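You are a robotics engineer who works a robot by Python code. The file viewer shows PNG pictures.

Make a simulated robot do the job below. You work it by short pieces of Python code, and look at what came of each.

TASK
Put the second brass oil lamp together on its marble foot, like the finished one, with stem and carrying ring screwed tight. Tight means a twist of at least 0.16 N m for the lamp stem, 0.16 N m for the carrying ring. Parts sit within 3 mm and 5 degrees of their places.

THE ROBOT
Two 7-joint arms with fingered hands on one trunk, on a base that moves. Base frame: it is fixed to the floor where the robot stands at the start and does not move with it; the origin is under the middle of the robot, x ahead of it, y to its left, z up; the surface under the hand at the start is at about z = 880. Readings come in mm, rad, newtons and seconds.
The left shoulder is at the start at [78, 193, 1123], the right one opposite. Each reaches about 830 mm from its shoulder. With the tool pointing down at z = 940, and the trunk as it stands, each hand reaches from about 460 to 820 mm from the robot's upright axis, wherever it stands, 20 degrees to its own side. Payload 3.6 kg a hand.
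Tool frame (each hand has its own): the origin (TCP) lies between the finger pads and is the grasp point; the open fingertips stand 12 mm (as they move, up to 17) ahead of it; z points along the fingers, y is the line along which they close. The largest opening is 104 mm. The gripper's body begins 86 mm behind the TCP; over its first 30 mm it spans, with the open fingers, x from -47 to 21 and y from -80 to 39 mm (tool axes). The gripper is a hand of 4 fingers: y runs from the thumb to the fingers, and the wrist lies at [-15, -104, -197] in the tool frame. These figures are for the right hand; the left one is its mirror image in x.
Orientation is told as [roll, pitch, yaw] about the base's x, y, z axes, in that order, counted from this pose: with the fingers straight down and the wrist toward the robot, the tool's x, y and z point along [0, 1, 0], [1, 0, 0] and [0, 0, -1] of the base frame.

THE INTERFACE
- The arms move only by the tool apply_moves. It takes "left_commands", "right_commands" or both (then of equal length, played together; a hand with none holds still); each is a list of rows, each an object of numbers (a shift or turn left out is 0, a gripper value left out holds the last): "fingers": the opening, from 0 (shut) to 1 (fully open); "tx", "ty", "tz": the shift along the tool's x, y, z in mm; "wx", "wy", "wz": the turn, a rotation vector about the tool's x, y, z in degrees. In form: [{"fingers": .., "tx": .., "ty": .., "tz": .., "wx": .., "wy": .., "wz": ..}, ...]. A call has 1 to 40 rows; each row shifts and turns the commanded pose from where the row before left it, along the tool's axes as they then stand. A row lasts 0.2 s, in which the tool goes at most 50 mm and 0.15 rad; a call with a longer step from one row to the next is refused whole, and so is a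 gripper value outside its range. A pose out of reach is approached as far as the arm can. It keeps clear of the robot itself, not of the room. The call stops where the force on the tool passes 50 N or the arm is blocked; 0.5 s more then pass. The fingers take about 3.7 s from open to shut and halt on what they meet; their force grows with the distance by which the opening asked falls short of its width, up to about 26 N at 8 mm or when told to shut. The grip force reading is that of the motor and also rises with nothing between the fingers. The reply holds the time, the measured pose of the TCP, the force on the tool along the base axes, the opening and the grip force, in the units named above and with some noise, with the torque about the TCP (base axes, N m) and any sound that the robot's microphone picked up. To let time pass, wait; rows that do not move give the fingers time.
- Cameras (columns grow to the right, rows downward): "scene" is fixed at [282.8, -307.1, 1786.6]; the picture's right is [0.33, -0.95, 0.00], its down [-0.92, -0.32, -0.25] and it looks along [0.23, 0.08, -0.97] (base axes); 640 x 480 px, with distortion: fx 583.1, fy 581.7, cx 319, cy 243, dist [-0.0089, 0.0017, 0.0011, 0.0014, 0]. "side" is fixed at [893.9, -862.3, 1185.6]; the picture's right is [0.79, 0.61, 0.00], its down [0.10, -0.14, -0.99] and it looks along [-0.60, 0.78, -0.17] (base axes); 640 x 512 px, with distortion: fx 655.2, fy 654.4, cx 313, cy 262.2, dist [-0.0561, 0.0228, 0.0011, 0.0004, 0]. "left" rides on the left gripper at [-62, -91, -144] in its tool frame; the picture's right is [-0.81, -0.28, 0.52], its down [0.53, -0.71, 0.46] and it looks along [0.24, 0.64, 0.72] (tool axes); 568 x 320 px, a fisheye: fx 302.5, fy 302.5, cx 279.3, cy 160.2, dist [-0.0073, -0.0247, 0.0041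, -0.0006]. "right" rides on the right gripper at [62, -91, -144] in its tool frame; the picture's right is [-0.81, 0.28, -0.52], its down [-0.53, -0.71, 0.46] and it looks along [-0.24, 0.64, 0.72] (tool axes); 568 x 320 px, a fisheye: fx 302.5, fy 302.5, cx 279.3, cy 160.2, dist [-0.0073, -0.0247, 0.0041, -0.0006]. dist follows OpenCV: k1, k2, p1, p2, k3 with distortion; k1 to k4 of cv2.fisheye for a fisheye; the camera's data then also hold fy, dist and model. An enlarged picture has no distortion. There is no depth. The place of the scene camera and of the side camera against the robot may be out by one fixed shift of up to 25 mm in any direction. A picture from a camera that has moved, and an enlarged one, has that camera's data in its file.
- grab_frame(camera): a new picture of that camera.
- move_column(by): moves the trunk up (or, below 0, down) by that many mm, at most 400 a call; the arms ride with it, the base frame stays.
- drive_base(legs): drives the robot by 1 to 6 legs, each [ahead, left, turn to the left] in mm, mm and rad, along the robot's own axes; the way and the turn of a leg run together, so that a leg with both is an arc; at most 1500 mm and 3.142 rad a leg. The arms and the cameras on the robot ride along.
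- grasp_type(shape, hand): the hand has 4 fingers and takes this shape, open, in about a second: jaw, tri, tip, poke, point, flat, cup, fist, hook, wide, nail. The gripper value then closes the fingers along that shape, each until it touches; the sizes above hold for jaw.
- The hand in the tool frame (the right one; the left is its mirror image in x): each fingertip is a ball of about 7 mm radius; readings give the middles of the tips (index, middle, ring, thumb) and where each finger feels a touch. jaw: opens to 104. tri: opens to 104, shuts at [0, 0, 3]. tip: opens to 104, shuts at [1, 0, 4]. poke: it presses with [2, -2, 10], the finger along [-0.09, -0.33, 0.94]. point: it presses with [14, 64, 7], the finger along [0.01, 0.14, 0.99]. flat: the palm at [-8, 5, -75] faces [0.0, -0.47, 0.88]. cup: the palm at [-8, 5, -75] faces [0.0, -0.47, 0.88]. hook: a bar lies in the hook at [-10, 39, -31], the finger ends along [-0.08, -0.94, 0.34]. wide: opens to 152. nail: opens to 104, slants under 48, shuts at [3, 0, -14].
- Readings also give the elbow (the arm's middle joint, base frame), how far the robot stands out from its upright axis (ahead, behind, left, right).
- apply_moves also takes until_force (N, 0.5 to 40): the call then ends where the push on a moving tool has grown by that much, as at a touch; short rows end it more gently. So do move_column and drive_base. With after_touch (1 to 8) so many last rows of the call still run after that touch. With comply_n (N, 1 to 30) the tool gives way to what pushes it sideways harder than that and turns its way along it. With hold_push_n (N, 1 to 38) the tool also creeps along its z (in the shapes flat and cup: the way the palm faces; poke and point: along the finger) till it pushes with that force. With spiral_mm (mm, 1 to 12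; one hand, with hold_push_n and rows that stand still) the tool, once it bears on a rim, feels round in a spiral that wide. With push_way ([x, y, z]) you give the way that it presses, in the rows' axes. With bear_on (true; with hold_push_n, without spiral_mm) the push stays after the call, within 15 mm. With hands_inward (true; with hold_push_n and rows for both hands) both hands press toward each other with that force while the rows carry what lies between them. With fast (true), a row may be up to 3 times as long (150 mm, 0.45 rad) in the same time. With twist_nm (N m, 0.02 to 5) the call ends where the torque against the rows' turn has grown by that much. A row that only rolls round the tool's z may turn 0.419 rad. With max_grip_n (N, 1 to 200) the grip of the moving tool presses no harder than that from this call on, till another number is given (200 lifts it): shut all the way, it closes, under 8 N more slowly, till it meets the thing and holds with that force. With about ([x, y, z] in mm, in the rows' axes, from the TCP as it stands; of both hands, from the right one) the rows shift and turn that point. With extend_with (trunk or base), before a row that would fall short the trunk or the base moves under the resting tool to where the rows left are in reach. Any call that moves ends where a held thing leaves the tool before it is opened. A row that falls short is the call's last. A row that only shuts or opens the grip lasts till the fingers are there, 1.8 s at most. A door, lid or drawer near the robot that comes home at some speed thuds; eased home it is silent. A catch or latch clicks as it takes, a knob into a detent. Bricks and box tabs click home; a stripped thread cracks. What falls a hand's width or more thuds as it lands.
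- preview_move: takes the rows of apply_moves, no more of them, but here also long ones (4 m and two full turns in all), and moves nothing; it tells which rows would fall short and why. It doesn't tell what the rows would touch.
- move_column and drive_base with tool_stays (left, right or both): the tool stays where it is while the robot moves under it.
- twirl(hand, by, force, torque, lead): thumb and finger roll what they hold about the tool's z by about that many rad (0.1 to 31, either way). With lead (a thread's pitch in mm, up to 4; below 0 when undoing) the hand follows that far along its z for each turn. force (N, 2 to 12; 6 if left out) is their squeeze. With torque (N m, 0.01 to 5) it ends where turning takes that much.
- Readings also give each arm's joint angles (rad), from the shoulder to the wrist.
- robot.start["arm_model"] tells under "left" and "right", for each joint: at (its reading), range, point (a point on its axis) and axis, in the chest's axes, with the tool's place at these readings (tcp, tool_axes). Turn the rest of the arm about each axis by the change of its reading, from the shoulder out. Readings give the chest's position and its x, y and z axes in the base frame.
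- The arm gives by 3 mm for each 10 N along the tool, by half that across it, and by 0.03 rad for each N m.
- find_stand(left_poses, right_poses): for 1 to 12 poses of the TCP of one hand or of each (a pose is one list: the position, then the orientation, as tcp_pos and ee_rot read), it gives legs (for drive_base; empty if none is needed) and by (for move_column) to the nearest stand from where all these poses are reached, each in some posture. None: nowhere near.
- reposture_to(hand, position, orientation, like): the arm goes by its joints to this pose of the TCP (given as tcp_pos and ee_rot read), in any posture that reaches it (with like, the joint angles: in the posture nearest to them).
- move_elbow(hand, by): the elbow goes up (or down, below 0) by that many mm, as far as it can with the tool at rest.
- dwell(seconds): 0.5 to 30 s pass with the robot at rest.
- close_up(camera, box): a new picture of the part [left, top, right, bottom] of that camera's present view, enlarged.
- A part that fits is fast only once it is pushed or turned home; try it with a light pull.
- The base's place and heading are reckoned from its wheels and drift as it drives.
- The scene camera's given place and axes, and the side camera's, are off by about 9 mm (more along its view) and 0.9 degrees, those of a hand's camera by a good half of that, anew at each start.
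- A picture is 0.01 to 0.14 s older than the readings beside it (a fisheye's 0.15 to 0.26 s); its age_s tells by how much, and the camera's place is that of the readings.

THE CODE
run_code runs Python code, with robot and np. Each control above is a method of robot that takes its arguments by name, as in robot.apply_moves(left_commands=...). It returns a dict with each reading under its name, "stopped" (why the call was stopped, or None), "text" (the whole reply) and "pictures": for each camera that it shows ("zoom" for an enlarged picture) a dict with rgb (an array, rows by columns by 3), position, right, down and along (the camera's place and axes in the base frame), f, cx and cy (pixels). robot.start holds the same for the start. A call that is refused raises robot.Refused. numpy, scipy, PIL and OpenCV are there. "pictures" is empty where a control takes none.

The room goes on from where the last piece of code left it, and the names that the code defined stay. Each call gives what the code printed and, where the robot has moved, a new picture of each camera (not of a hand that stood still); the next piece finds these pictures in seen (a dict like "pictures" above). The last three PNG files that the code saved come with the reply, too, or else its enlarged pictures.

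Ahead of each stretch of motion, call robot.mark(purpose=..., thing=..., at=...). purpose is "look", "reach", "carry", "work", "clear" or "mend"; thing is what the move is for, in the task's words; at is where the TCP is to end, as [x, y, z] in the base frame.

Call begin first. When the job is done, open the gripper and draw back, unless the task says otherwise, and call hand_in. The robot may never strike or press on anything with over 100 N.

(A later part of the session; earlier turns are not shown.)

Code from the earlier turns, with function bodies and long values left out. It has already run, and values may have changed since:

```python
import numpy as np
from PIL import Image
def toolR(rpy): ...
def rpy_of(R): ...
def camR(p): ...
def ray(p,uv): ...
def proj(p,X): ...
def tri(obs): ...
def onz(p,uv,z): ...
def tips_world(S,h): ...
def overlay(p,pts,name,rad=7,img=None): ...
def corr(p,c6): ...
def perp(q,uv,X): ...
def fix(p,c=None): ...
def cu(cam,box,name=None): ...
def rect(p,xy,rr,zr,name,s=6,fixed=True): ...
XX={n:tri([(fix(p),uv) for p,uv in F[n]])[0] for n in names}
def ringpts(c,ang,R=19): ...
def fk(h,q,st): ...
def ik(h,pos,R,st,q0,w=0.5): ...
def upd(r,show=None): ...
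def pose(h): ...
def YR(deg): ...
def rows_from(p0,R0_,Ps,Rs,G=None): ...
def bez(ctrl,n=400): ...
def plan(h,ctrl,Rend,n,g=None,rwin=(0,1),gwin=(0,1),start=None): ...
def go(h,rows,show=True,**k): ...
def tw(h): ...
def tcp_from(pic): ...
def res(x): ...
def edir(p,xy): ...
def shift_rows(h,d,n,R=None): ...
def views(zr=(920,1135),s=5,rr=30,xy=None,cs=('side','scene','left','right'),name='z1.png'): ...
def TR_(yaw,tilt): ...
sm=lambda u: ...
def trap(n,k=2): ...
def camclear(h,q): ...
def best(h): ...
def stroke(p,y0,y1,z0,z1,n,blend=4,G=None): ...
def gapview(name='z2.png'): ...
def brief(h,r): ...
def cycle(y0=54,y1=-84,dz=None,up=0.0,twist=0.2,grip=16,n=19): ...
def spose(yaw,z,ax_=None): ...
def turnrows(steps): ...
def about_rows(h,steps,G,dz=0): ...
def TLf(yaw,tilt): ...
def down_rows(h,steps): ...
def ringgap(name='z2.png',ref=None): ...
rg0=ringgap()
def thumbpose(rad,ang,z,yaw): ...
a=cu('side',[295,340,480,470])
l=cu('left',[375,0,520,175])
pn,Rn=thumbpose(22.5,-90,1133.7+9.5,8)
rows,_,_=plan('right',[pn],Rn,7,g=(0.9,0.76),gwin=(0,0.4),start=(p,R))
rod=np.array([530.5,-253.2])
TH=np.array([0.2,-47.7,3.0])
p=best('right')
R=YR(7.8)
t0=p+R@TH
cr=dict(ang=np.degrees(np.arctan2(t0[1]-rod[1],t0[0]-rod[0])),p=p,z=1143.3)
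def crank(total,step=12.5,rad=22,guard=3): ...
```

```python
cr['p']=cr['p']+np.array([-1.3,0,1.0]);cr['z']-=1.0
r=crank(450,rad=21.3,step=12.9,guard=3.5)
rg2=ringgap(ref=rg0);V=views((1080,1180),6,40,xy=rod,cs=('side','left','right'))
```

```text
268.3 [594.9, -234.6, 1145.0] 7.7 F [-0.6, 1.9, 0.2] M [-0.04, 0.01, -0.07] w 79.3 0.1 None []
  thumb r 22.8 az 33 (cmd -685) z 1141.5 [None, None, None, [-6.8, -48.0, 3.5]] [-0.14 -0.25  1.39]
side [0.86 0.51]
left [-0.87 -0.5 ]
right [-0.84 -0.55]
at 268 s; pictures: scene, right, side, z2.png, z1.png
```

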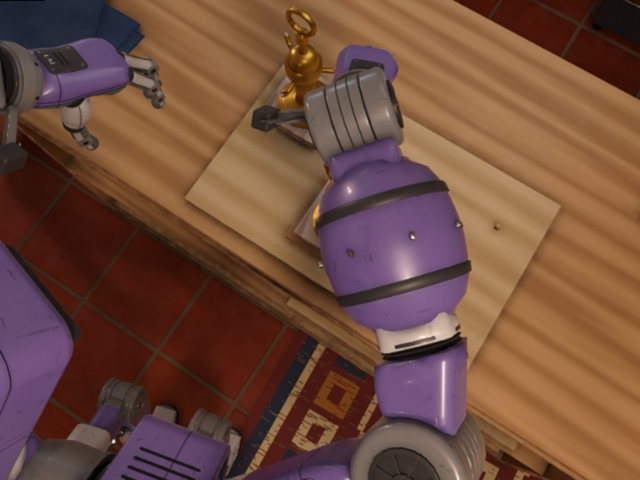

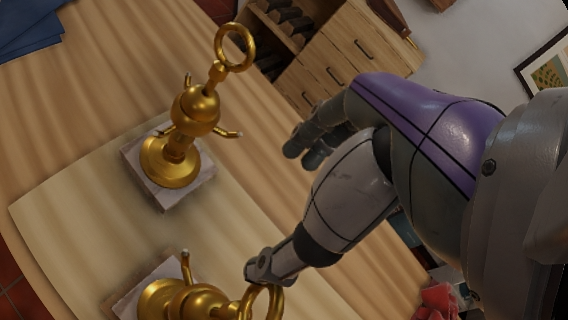

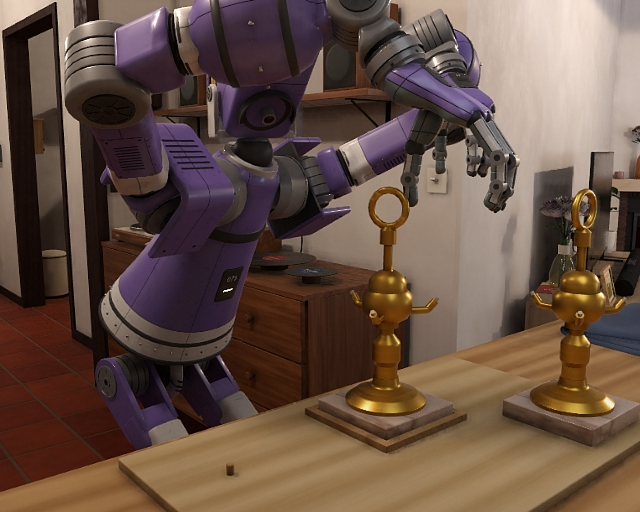

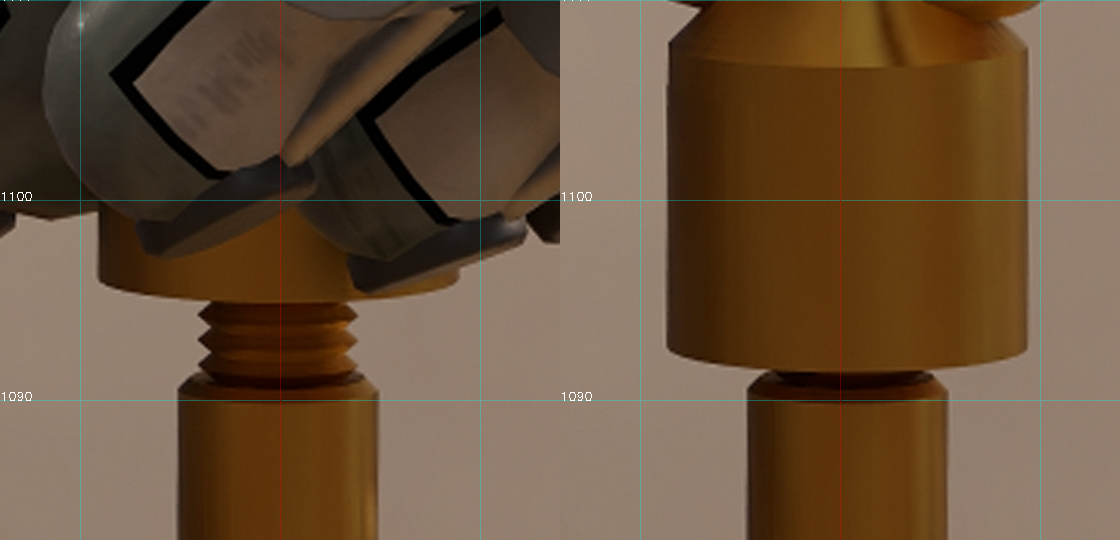

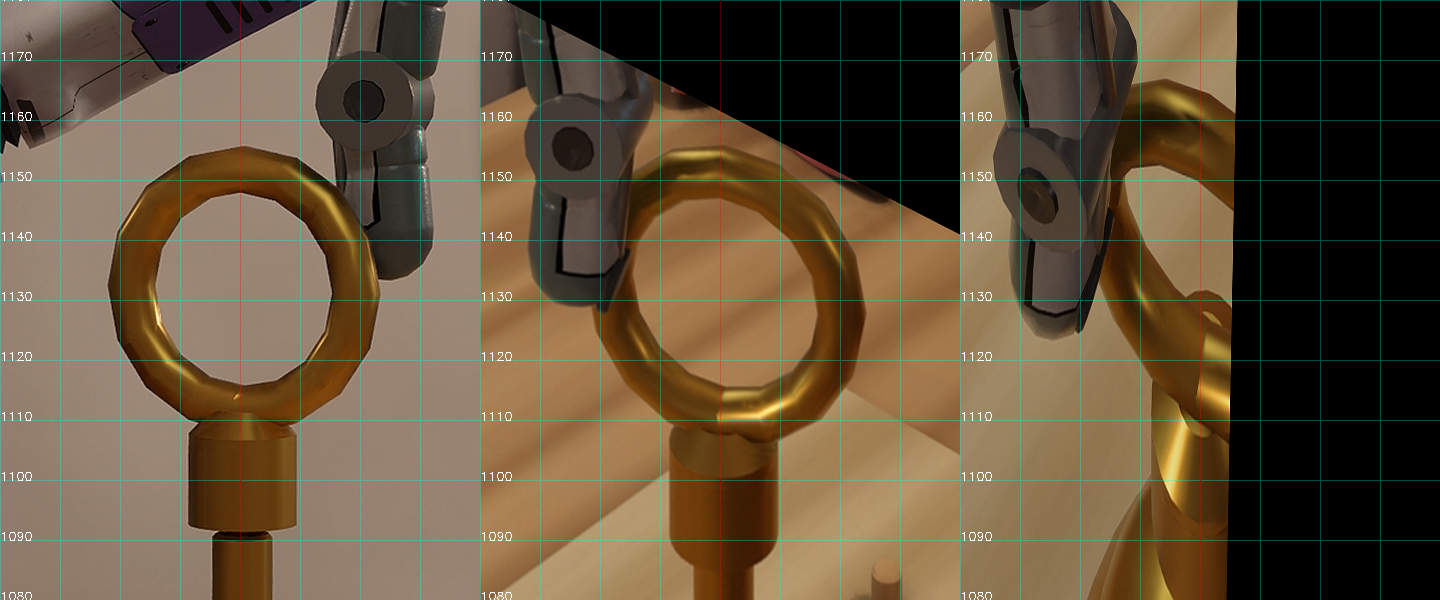

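```python
cr['z']-=0.8
r=crank(425,rad=21.0,step=12.9,guard=3.8)
rg2=ringgap(ref=rg0);V=views((1080,1180),6,40,xy=rod,cs=('side','left','right'))
fin=(XX['P']+XX['Q']+XX['R'])/3
ff=cu('side',[565,220,605,256]);rect(ff,fin,14,(1083,1110),'z3.png',20);
```

```text
275.4 [596.8, -258.6, 1144.2] 8.1 F [1.8, 0.6, -0.2] M [0.0, -0.02, -0.06] w 78.2 0.1 None []
  thumb r 24.3 az -31 (cmd -1110) z 1140.9 [None, None, None, [-2.7, -53.2, 3.6]] [ 1.26 -0.64  3.35]
side [0.86 0.51]
left [-0.87 -0.5 ]
right [-0.73 -0.69]
at 275 s; pictures: scene, right, side, z2.png, z1.png, z3.png
```

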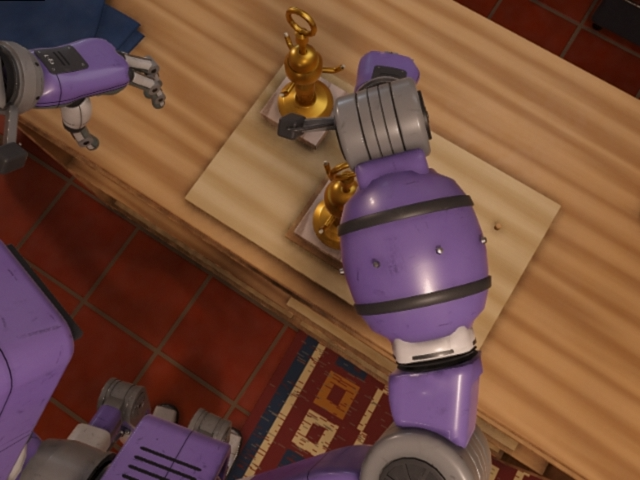

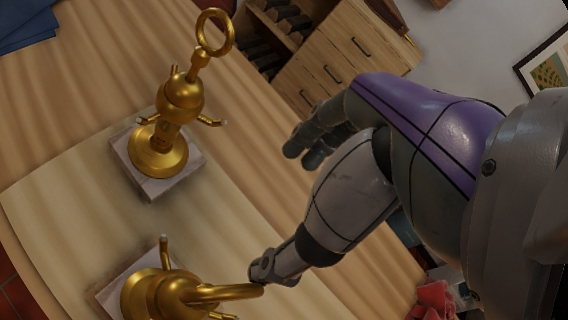

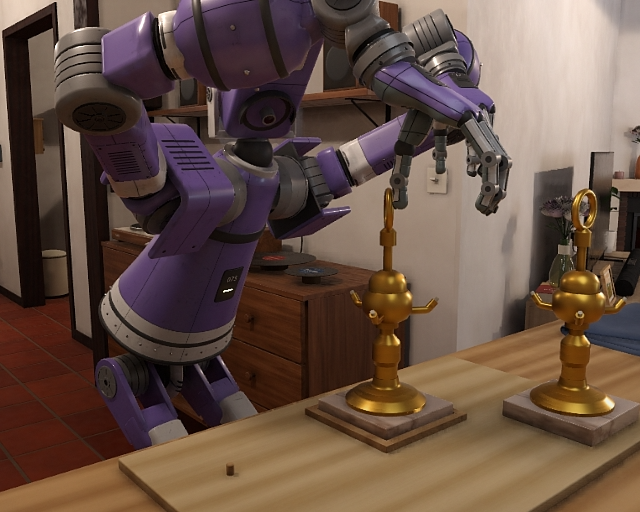

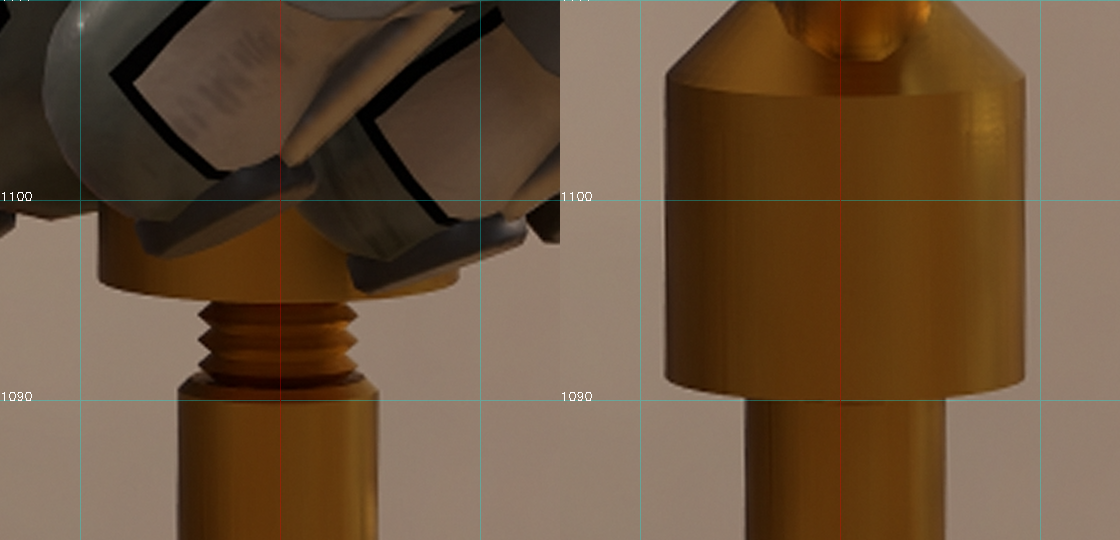

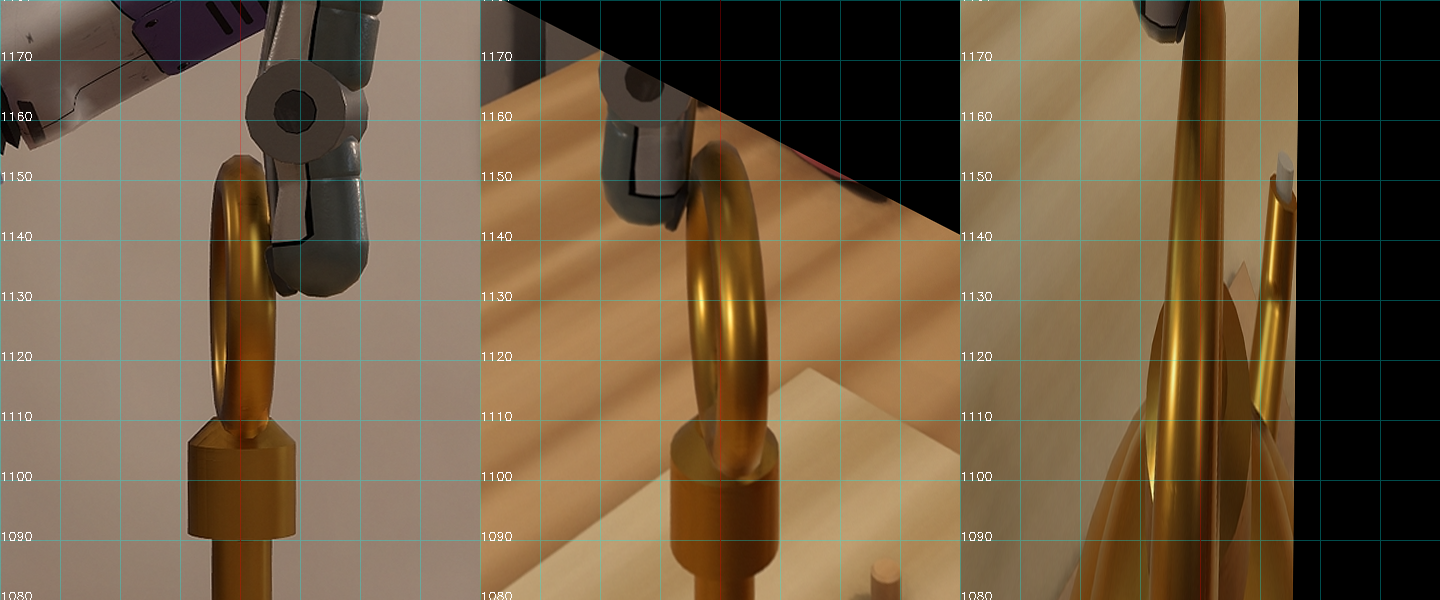

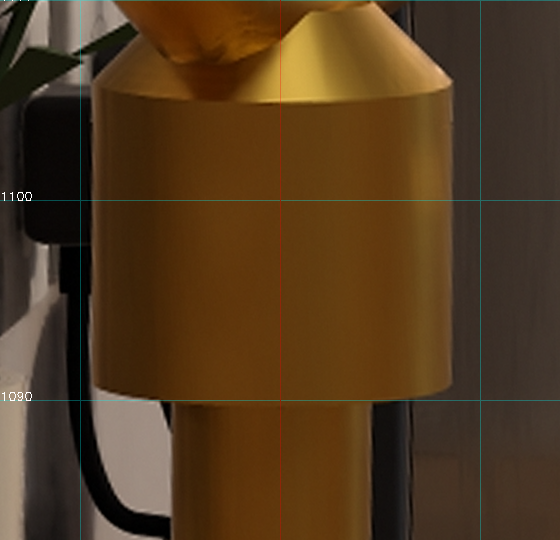

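```python
rod=np.array([530.8,-253.0]);p=best('right');R=pose('right')[1];R5=YR(9)
tr=np.array([*rod,1099.8])-R5@np.array([-1.8,-1.4,3.4])
rows,Pr,Rs=plan('right',[p+[4,2,36],[tr[0],tr[1],1182],tr+[0,0,35],tr],R5,14,g=(0.76,0.4),gwin=(0.6,1),start=(p,R));print(Pr.round())
robot.mark(purpose='reach',thing='carrying ring',at=[float(v) for v in tr])
r=go('right',rows);print(best('right'),tr)
V=views((1070,1170),6,40,xy=rod,cs=('side','left','right'))
```

```text
[[ 597. -258. 1147.]
 [ 598. -257. 1153.]
 [ 596. -257. 1163.]
 [ 590. -256. 1174.]
 [ 576. -254. 1180.]
 [ 560. -253. 1181.]
 [ 544. -252. 1178.]
 [ 533. -251. 1166.]
 [ 532. -251. 1150.]
 [ 532. -251. 1135.]
 [ 532. -251. 1122.]
 [ 532. -251. 1112.]
 [ 532. -251. 1106.]
 [ 532. -251. 1103.]]
time_s: 278.7
right_tcp_pos: [532.0, -250.5, 1102.8]
right_ee_rot: [0.001, 0.0, 0.157]
right_ft_force: [0.6, 0.9, 0.1]
right_moment: [-0.03, 0.05, 0.01]
right_gripper_width: 43.5
right_gripper_force: 5.5
right_shape: jaw
right_fingertips: [[5.5, 28.0, 4.7], [-11.3, 28.2, 4.7], [-27.1, 28.1, -0.3], [-0.6, -29.9, 3.3]]
right_joint angles: [-0.173, 2.079, 1.07, 1.873, 1.649, -1.176, 0.632]
right_elbow: [202.7, -451.3, 1246.7]
right joints allow a turn about the tool's z of: [1.571, -2.094]
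chest position: [60.7, 1.1, 1136.0]
chest axes: [[0.8557, 0.0, -0.5175], [0.0, 1.0, 0.0], [0.5175, 0.0, 0.8557]]
[ 531.78 -250.26 1102.75] [ 531.9 -251.  1103.2]
side [0.86 0.51]
left [-0.87 -0.5 ]
right [-0.41 -0.91]
at 279 s; pictures: scene, right, side, z1.png
```

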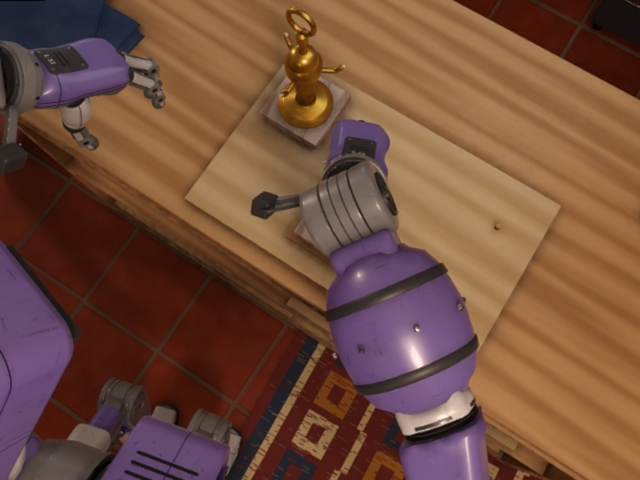

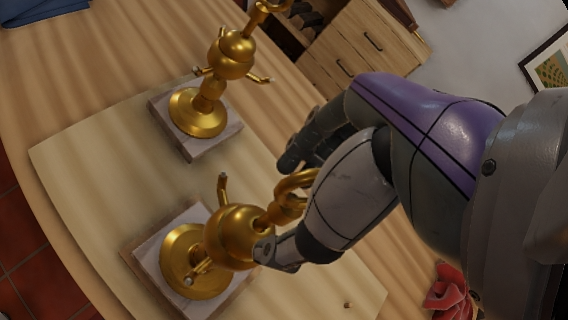

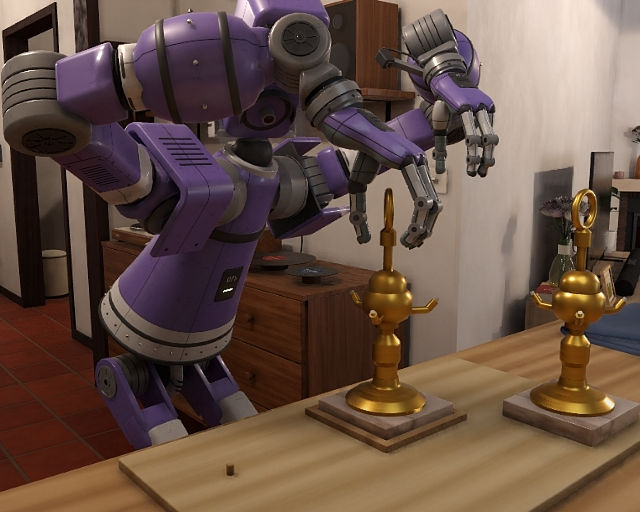

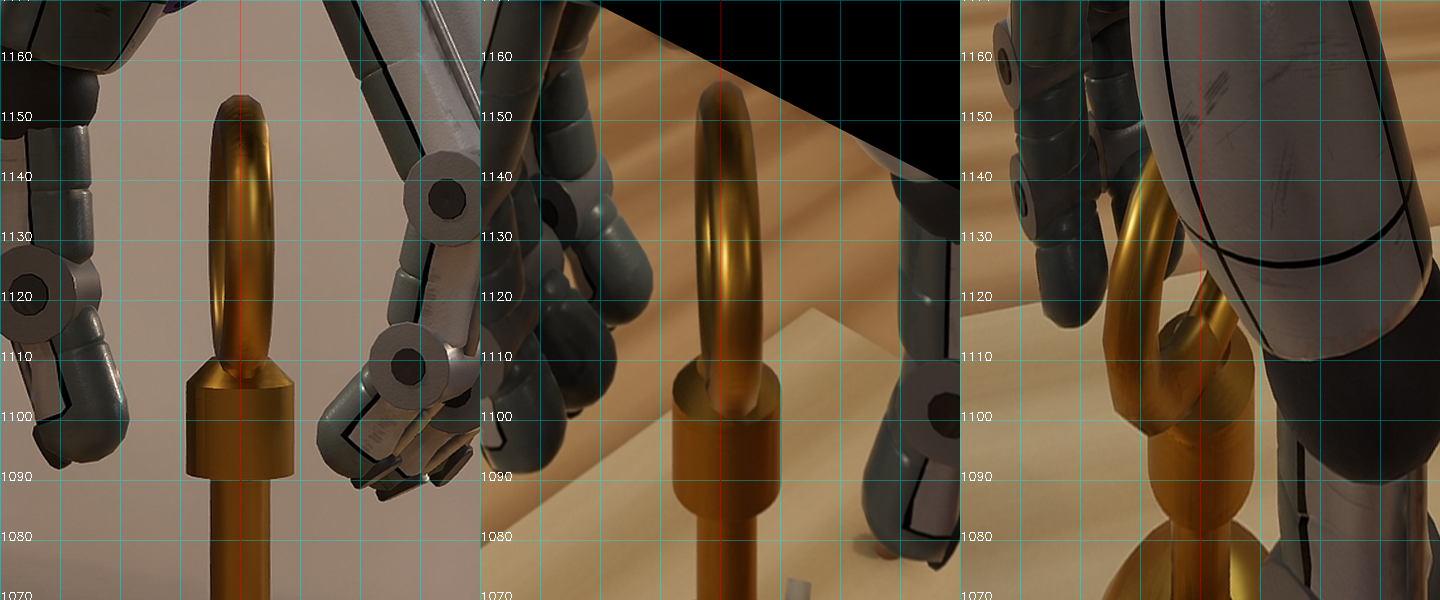

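```python
robot.mark(purpose='work',thing='carrying ring',at=[531.8,-251.,1103.])
rows=shift_rows('right',[-0.3,-0.6,0.3],1);rows[0]['fingers']=0.3
r=go('right',rows+[dict(fingers=0),{},{}],max_grip_n=23);print(best('right'))
V=views((1070,1170),6,40,xy=rod,cs=('side','left','right'))
```

```text
time_s: 281.1
right_tcp_pos: [529.7, -251.5, 1102.3]
right_ee_rot: [0.001, 0.0, 0.157]
right_ft_force: [-1.1, -0.3, -1.5]
right_mean force: [-0.76, -0.04, -0.24]
right_moment: [-0.03, -0.02, -0.02]
right_gripper_width: 9.6
right_gripper_force: 16.1
right_shape: jaw
right_fingertips: [[6.3, 10.1, 4.7], [-10.6, 10.0, 3.7], [-26.6, 5.1, -0.1], [1.3, -14.5, 1.4]]
right_touch: [[4.6, 5.9, 4.1], [-7.3, 7.2, 3.5], -, [-0.1, -9.2, 1.6]]
right_joint angles: [-0.171, 2.075, 1.07, 1.873, 1.651, -1.178, 0.63]
right_elbow: [200.1, -454.7, 1246.5]
right joints allow a turn about the tool's z of: [1.571, -2.094]
chest position: [60.6, 1.1, 1136.0]
chest axes: [[0.8558, 0.0, -0.5174], [0.0, 1.0, 0.0], [0.5174, 0.0, 0.8558]]
[ 530.34 -251.53 1102.14]
side [0.86 0.51]
left [-0.87 -0.5 ]
right [-0.4  -0.92]
at 281 s; pictures: scene, right, side, z1.png
```

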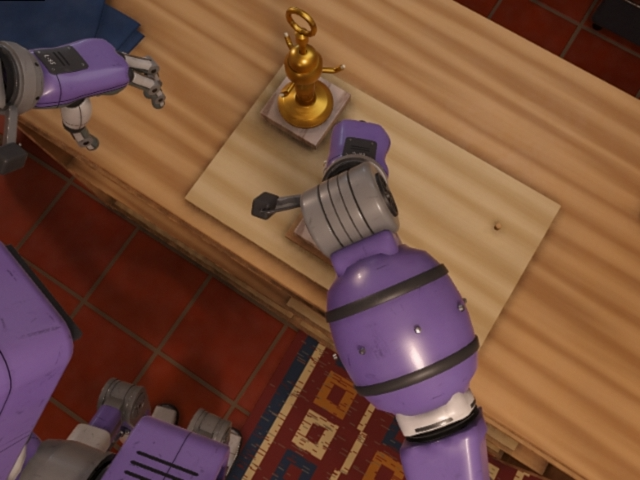

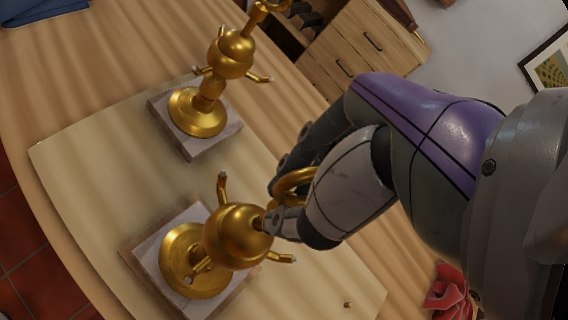

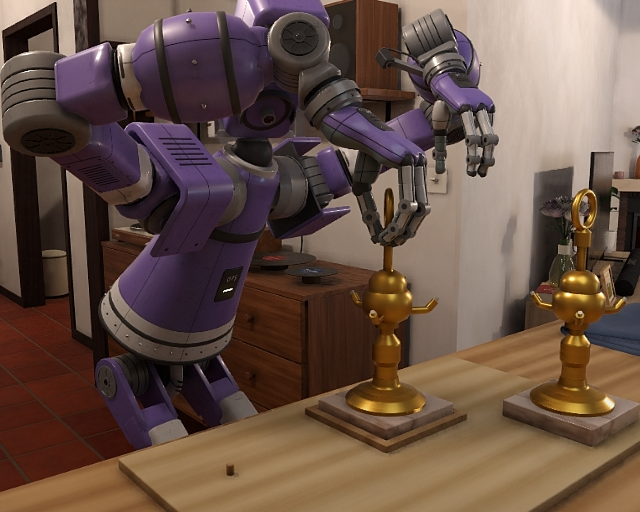

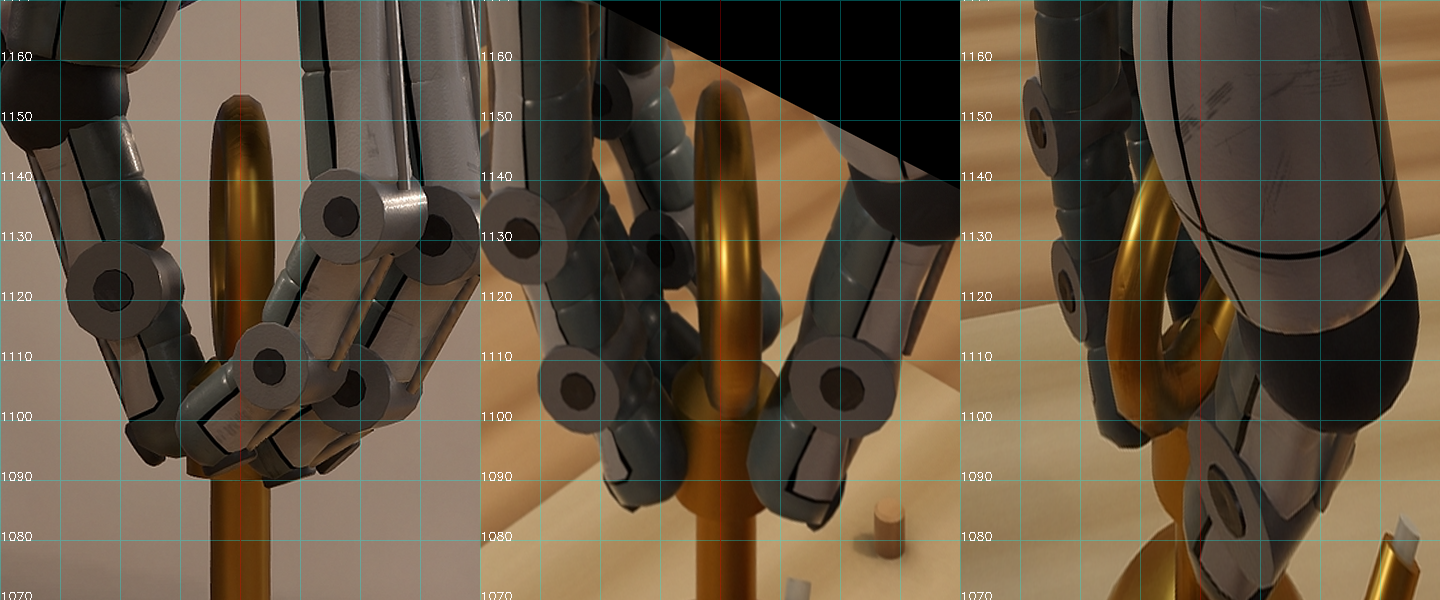

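```python
Gs=np.array([-1.5,-1.2,3.3])
r=go('right',about_rows('right',[3,5,6,5,4,3]+[1.5]*19,Gs,1.25)+[{},{}],twist_nm=0.24);print(best('right'))
V=views((1070,1170),6,40,xy=rod,cs=('side','left','right'))
```

```text
time_s: 289.4
right_tcp_pos: [533.4, -252.7, 1103.1]
right_ee_rot: [0.012, -0.015, -0.757]
right_ft_force: [-0.7, -0.8, 0.1]
right_moment: [-0.04, -0.16, 0.16]
right_gripper_width: 9.4
right_gripper_force: 23.1
right_shape: jaw
right_fingertips: [[6.5, 7.1, 2.9], [-8.8, 10.8, 4.3], [-26.6, 5.1, -0.1], [1.8, -11.8, 2.3]]
right_touch: [[4.0, 4.4, 2.3], [-7.6, 8.0, 3.8], -, [1.5, -10.0, -3.0]]
right_joint angles: [-0.14, 2.353, 0.981, 1.869, 1.497, -1.555, 1.663]
right_elbow: [240.9, -397.0, 1295.9]
right joints allow a turn about the tool's z of: [0.698, -2.967]
chest position: [60.0, 0.2, 1136.7]
chest axes: [[0.856, -0.0001, -0.5169], [0.0002, 1.0, 0.0001], [0.5169, -0.0002, 0.856]]
stopped in row 25 (right hand): the torque grew by the amount asked; the commanded pose is now the measured one
[ 533.26 -252.48 1102.36]
side [0.86 0.51]
left [-0.87 -0.5 ]
right [-0.97 -0.26]
at 289 s; pictures: scene, right, side, z1.png
```

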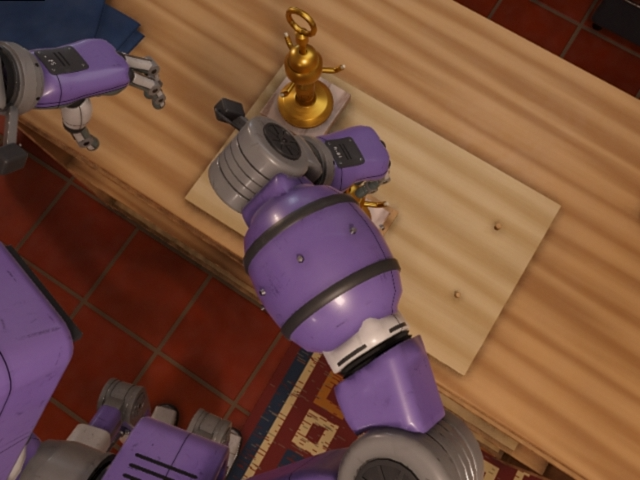

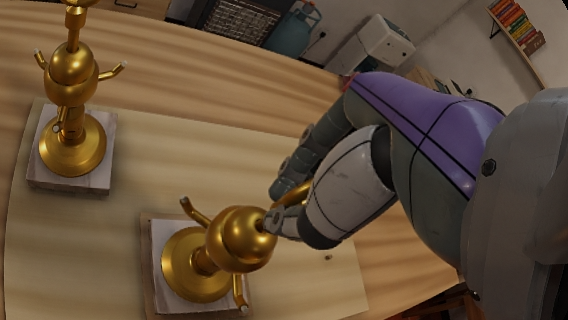

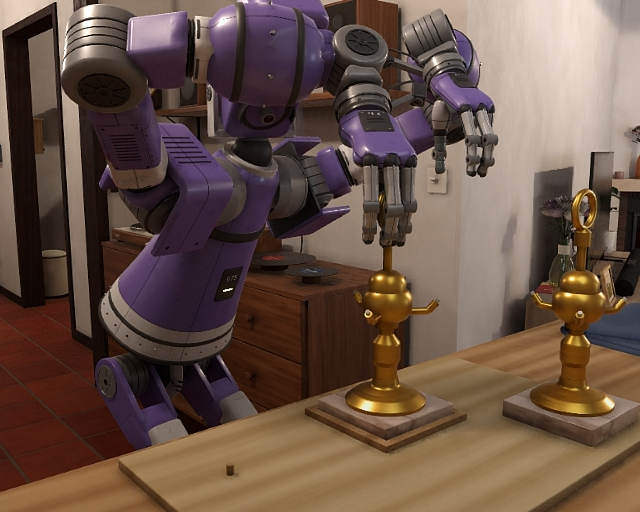

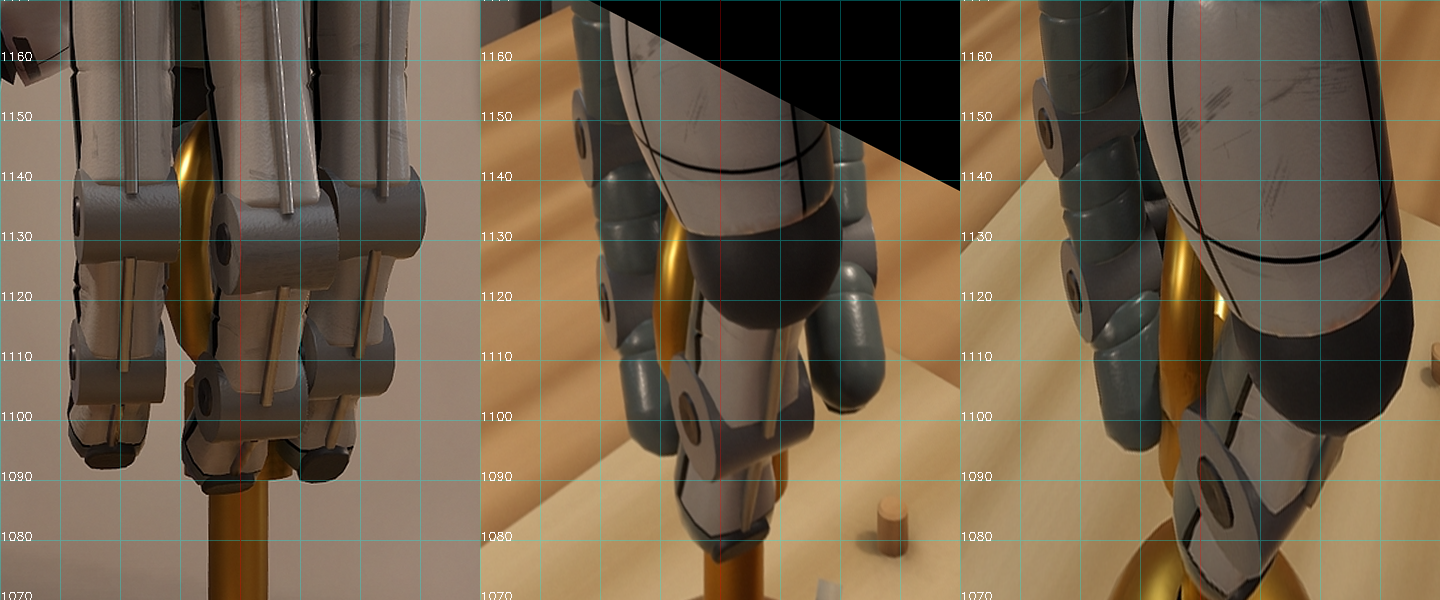

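```python
r=go('right',about_rows('right',[1.0]*5,Gs)+[{},{},{}],twist_nm=0.17);print(best('right'))
V=views((1070,1170),6,40,xy=rod,cs=('side','left','right'))
```

```text
time_s: 291.2
right_tcp_pos: [533.1, -251.3, 1103.3]
right_ee_rot: [0.015, -0.018, -0.838]
right_ft_force: [2.8, 0.1, 0.3]
right_mean force: [2.28, -0.52, -0.35]
right_moment: [-0.02, -0.21, 0.26]
right_gripper_width: 9.5
right_gripper_force: 23.0
right_shape: jaw
right_fingertips: [[4.0, 8.4, 2.5], [-13.4, 10.7, 2.3], [-26.6, 5.1, -0.1], [-0.8, -11.9, 2.6]]
right_touch: [[1.1, 6.4, 2.8], [-11.0, 6.4, 3.2], -, [-2.0, -9.9, -2.4]]
right_joint angles: [-0.143, 2.386, 0.972, 1.848, 1.515, -1.588, 1.742]
right_elbow: [244.8, -389.6, 1305.8]
right joints allow a turn about the tool's z of: [0.698, -3.142]
chest position: [61.5, -0.3, 1135.6]
chest axes: [[0.8558, 0.0002, -0.5173], [-0.0002, 1.0, 0.0001], [0.5173, 0.0, 0.8558]]
[ 533.86 -252.09 1103.21]
side [0.86 0.51]
left [-0.87 -0.5 ]
right [-0.98 -0.18]
at 291 s; pictures: scene, right, side, z1.png
```

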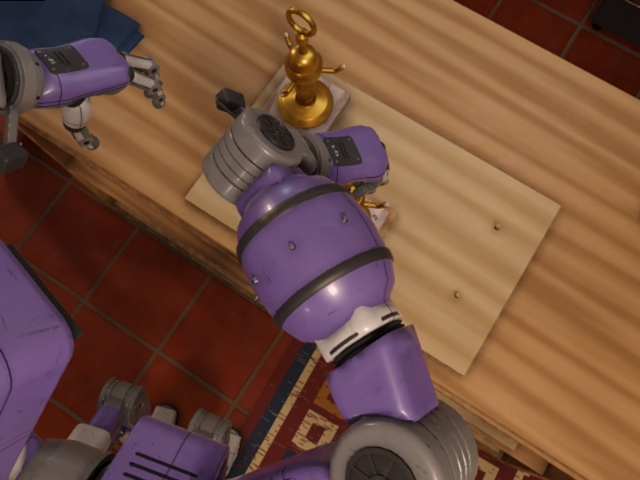

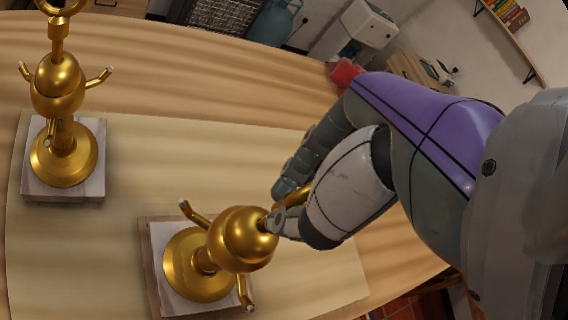

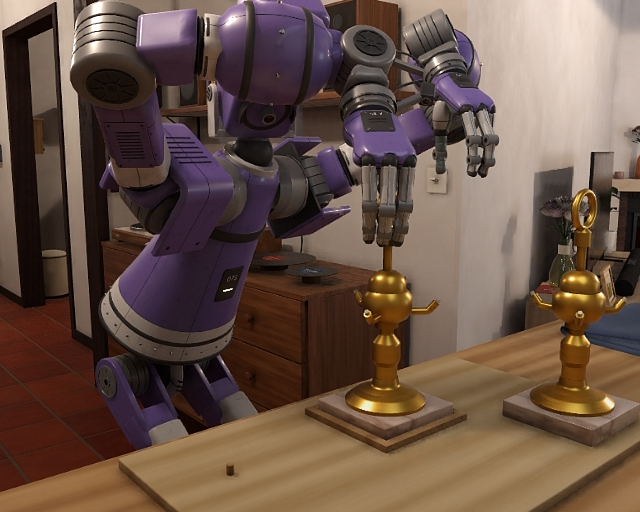

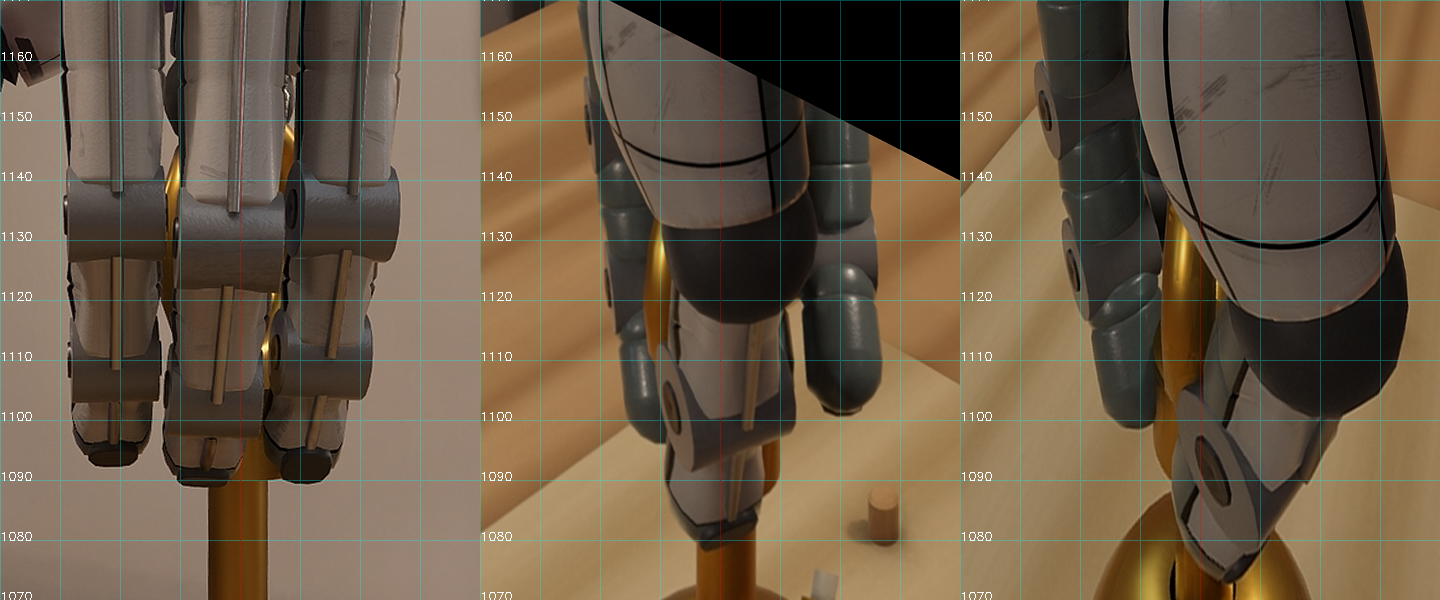

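```python
park=np.array([400.,-470.,1180.])
robot.mark(purpose='clear',thing='carrying ring',at=[float(v) for v in park])
r=go('right',[dict(fingers=0.62)],False);brief('right',r)
p=best('right');R=pose('right')[1]
rows,Pr,Rs=plan('right',[p+[-1,0,70],p+[-2,0,100],park],YR(0),18,rwin=(0.3,1),start=(p,R));print(Pr.round())
pv=robot.preview_move(right_commands=rows)['text'];print(pv)
if pv.startswith('every'): r=go('right',rows)
a=cu('side',[295,175,640,460],'z1.png');c=cu('scene',[240,0,410,285],'z2.png')
a1=cu('side',[320,180,455,330]);a2=cu('side',[320,300,455,450]);b1=cu('side',[510,180,640,330]);b2=cu('side',[500,300,640,450])
Image.fromarray(np.hstack([np.vstack([rect(u,xy,62,(1010,1158),None,4),rect(v,xy,62,(885,1010),None,4)]) for u,v,xy in ((a1,a2,rod),(b1,b2,fin))])).save('z3.png')
```

```text
292.8 [531.7, -251.6, 1104.1] -48.7 F [1.22, 0.2, -0.85] M [0.0, 0.01, 0.01] w 66.0 0.1 None []
[[ 532. -251. 1107.]
 [ 532. -251. 1116.]
 [ 532. -251. 1129.]
 [ 531. -251. 1147.]
 [ 531. -251. 1168.]
 [ 529. -253. 1191.]
 [ 516. -276. 1195.]
 [ 502. -299. 1195.]
 [ 487. -324. 1193.]
 [ 473. -348. 1192.]
 [ 458. -372. 1190.]
 [ 445. -394. 1188.]
 [ 433. -415. 1186.]
 [ 422. -433. 1184.]
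 [ 413. -448. 1182.]
 [ 406. -460. 1181.]
 [ 402. -467. 1180.]
 [ 400. -470. 1180.]]
every row is in reach
right fingertips at the last pose, as now bent (base frame): [[440.0, -464.0, 1176.0], [440.0, -481.0, 1176.0], [440.0, -497.0, 1180.0], [361.0, -471.0, 1177.0]]
time_s: 296.7
right_tcp_pos: [400.7, -470.3, 1179.3]
right_ee_rot: [0.005, -0.004, 0.0]
right_ft_force: [-0.1, 0.9, -0.2]
right_moment: [-0.02, -0.01, -0.02]
right_gripper_width: 66.3
right_gripper_force: 0.0
right_shape: jaw
right_fingertips: [[6.0, 38.2, 4.2], [-11.5, 38.5, 4.0], [-27.0, 39.0, -0.2], [0.2, -40.0, 3.0]]
right_joint angles: [0.314, 1.621, 1.061, 1.686, 1.628, -1.747, 0.166]
right_elbow: [102.2, -500.9, 1160.8]
right joints allow a turn about the tool's z of: [2.443, -1.396]
chest position: [60.8, 0.2, 1137.3]
chest axes: [[0.8563, 0.0001, -0.5165], [0.0, 1.0, 0.0001], [0.5165, -0.0001, 0.8563]]
at 297 s; pictures: scene, right, side, z1.png, z2.png, z3.png
```

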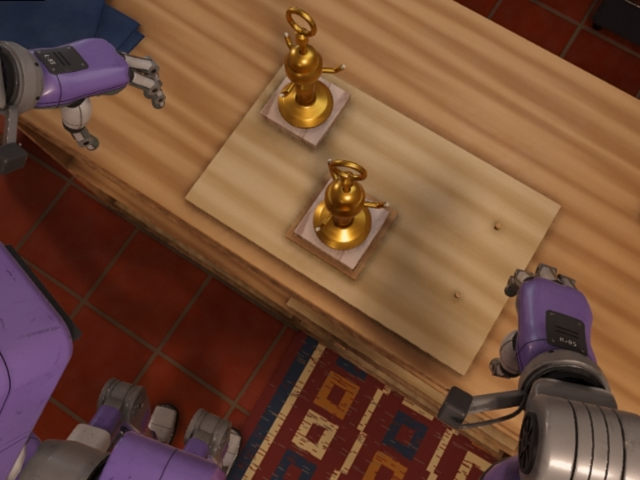

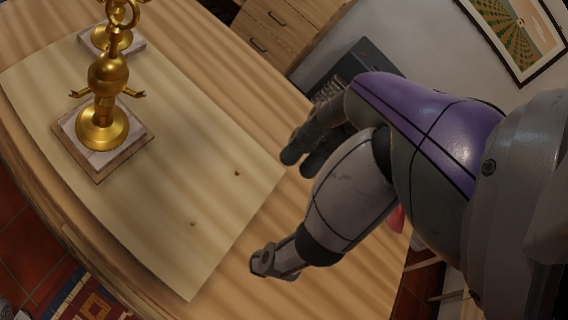

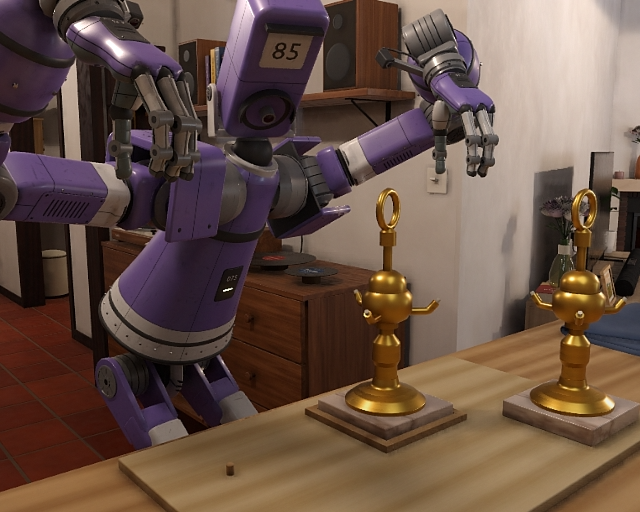

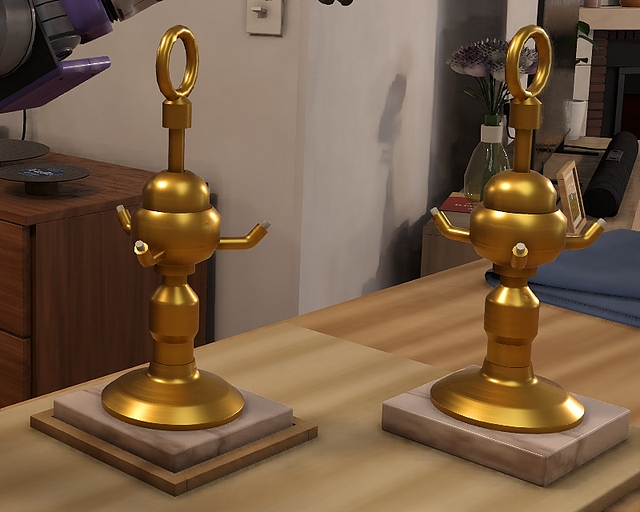

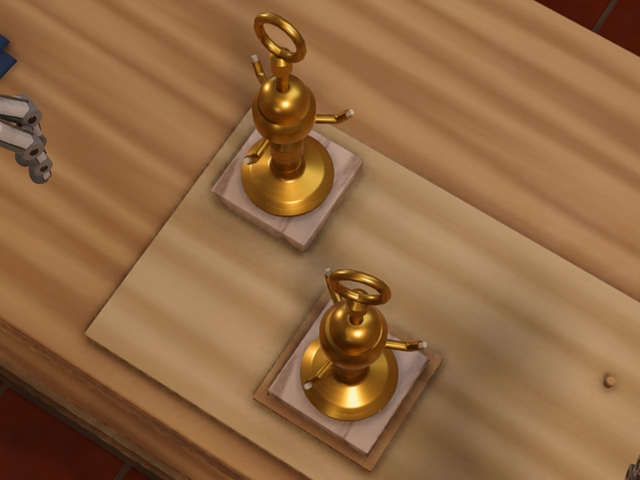

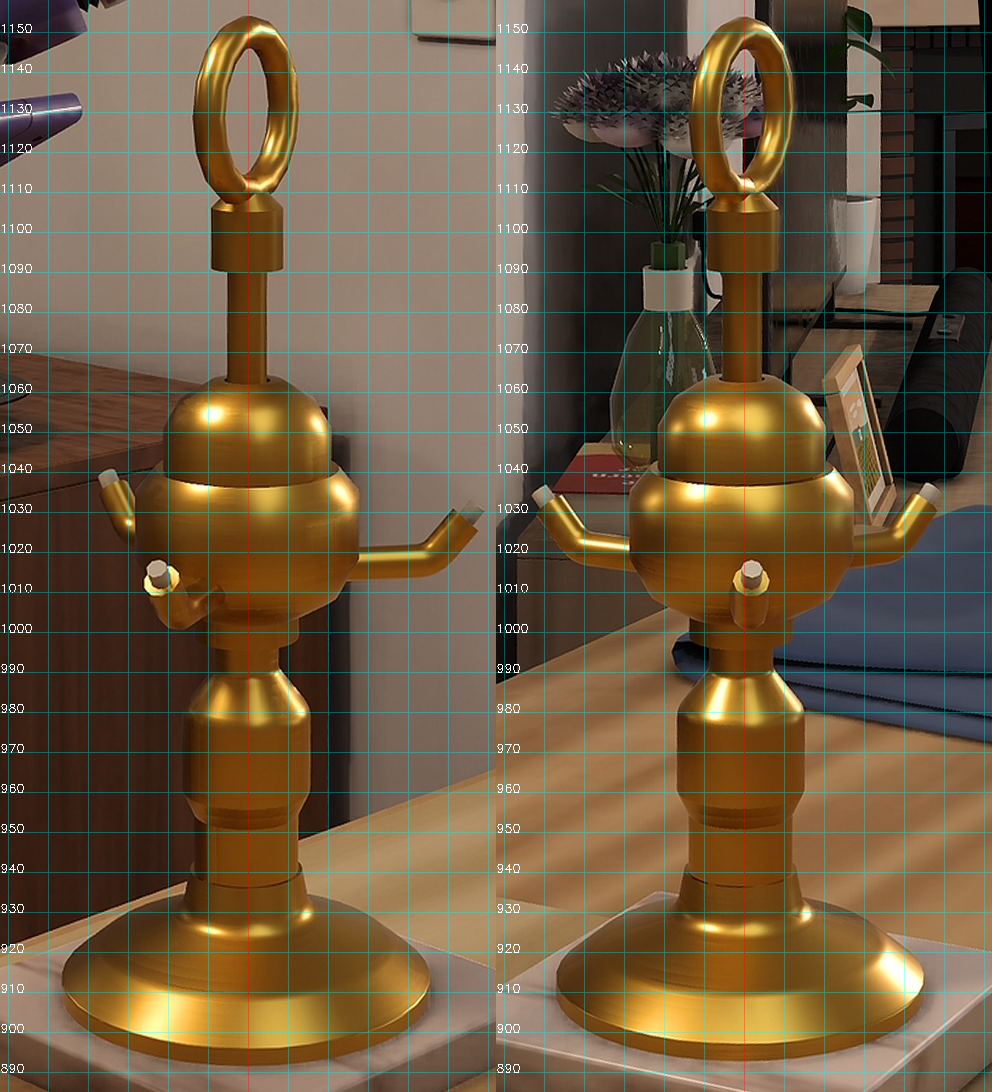

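```python
c=cu('scene',[283,150,405,283],'z1.png');a=cu('side',[340,275,450,335],'z2.png');c3=cu('scene',[255,20,360,150],'z3.png')
```

```text
at 297 s; pictures: z1.png, z2.png, z3.png
```

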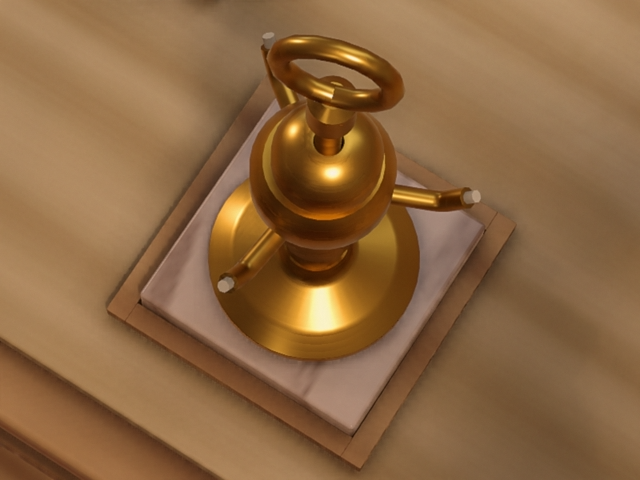

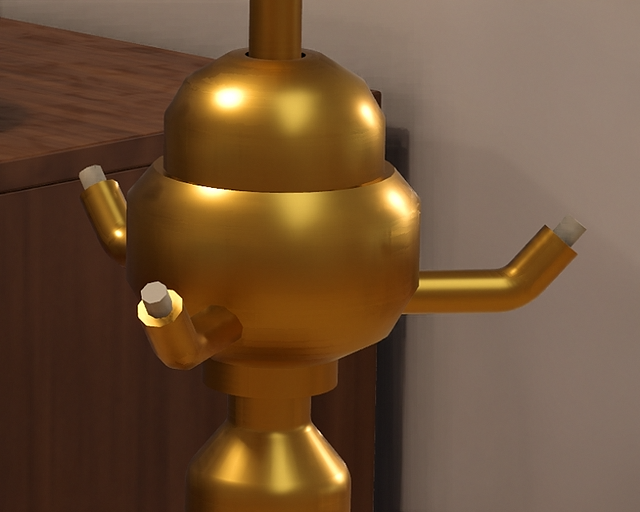

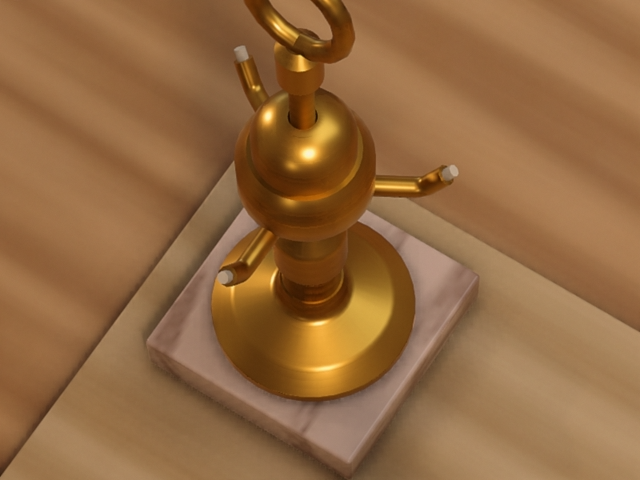

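```python
def angs(pic,w,f):
    W=np.array([onz(fix(pic),uv,1028.8) for uv in w]);m=W.mean(0);A=np.degrees(np.arctan2(*(W-m)[:,[1,0]].T))
    Fp=np.array([onz(fix(pic),uv,908) for uv in f]);d1=Fp[2]-Fp[1];d2=Fp[0]-Fp[1]
    fa=(np.degrees(np.arctan2(d1[1],d1[0]))+np.degrees(np.arctan2(d2[1],d2[0]))-90)/2
    print(m,A,fa,np.mean(A%120)-fa);return W
W=angs(c,[(268,36),(476,196),(224,286)],[(140,293),(353,431),(486,221)])
angs(c3,[(240,50),(453,171),(224,277)],[(146,343),(349,472),(480,277)]);print(W)
```

```text
[ 530.85 -252.43 1028.8 ] [ 39.85 -80.33 159.72] -13.685105011144561 53.43448536610087
[ 705.02 -129.48 1028.8 ] [ 46.75 -73.48 166.49] -13.791580071184733 60.37973692553222
[[ 576.2  -214.58 1028.8 ]
 [ 540.79 -310.71 1028.8 ]
 [ 475.57 -232.01 1028.8 ]]
at 297 s; pictures: none, as the robot has not moved
```

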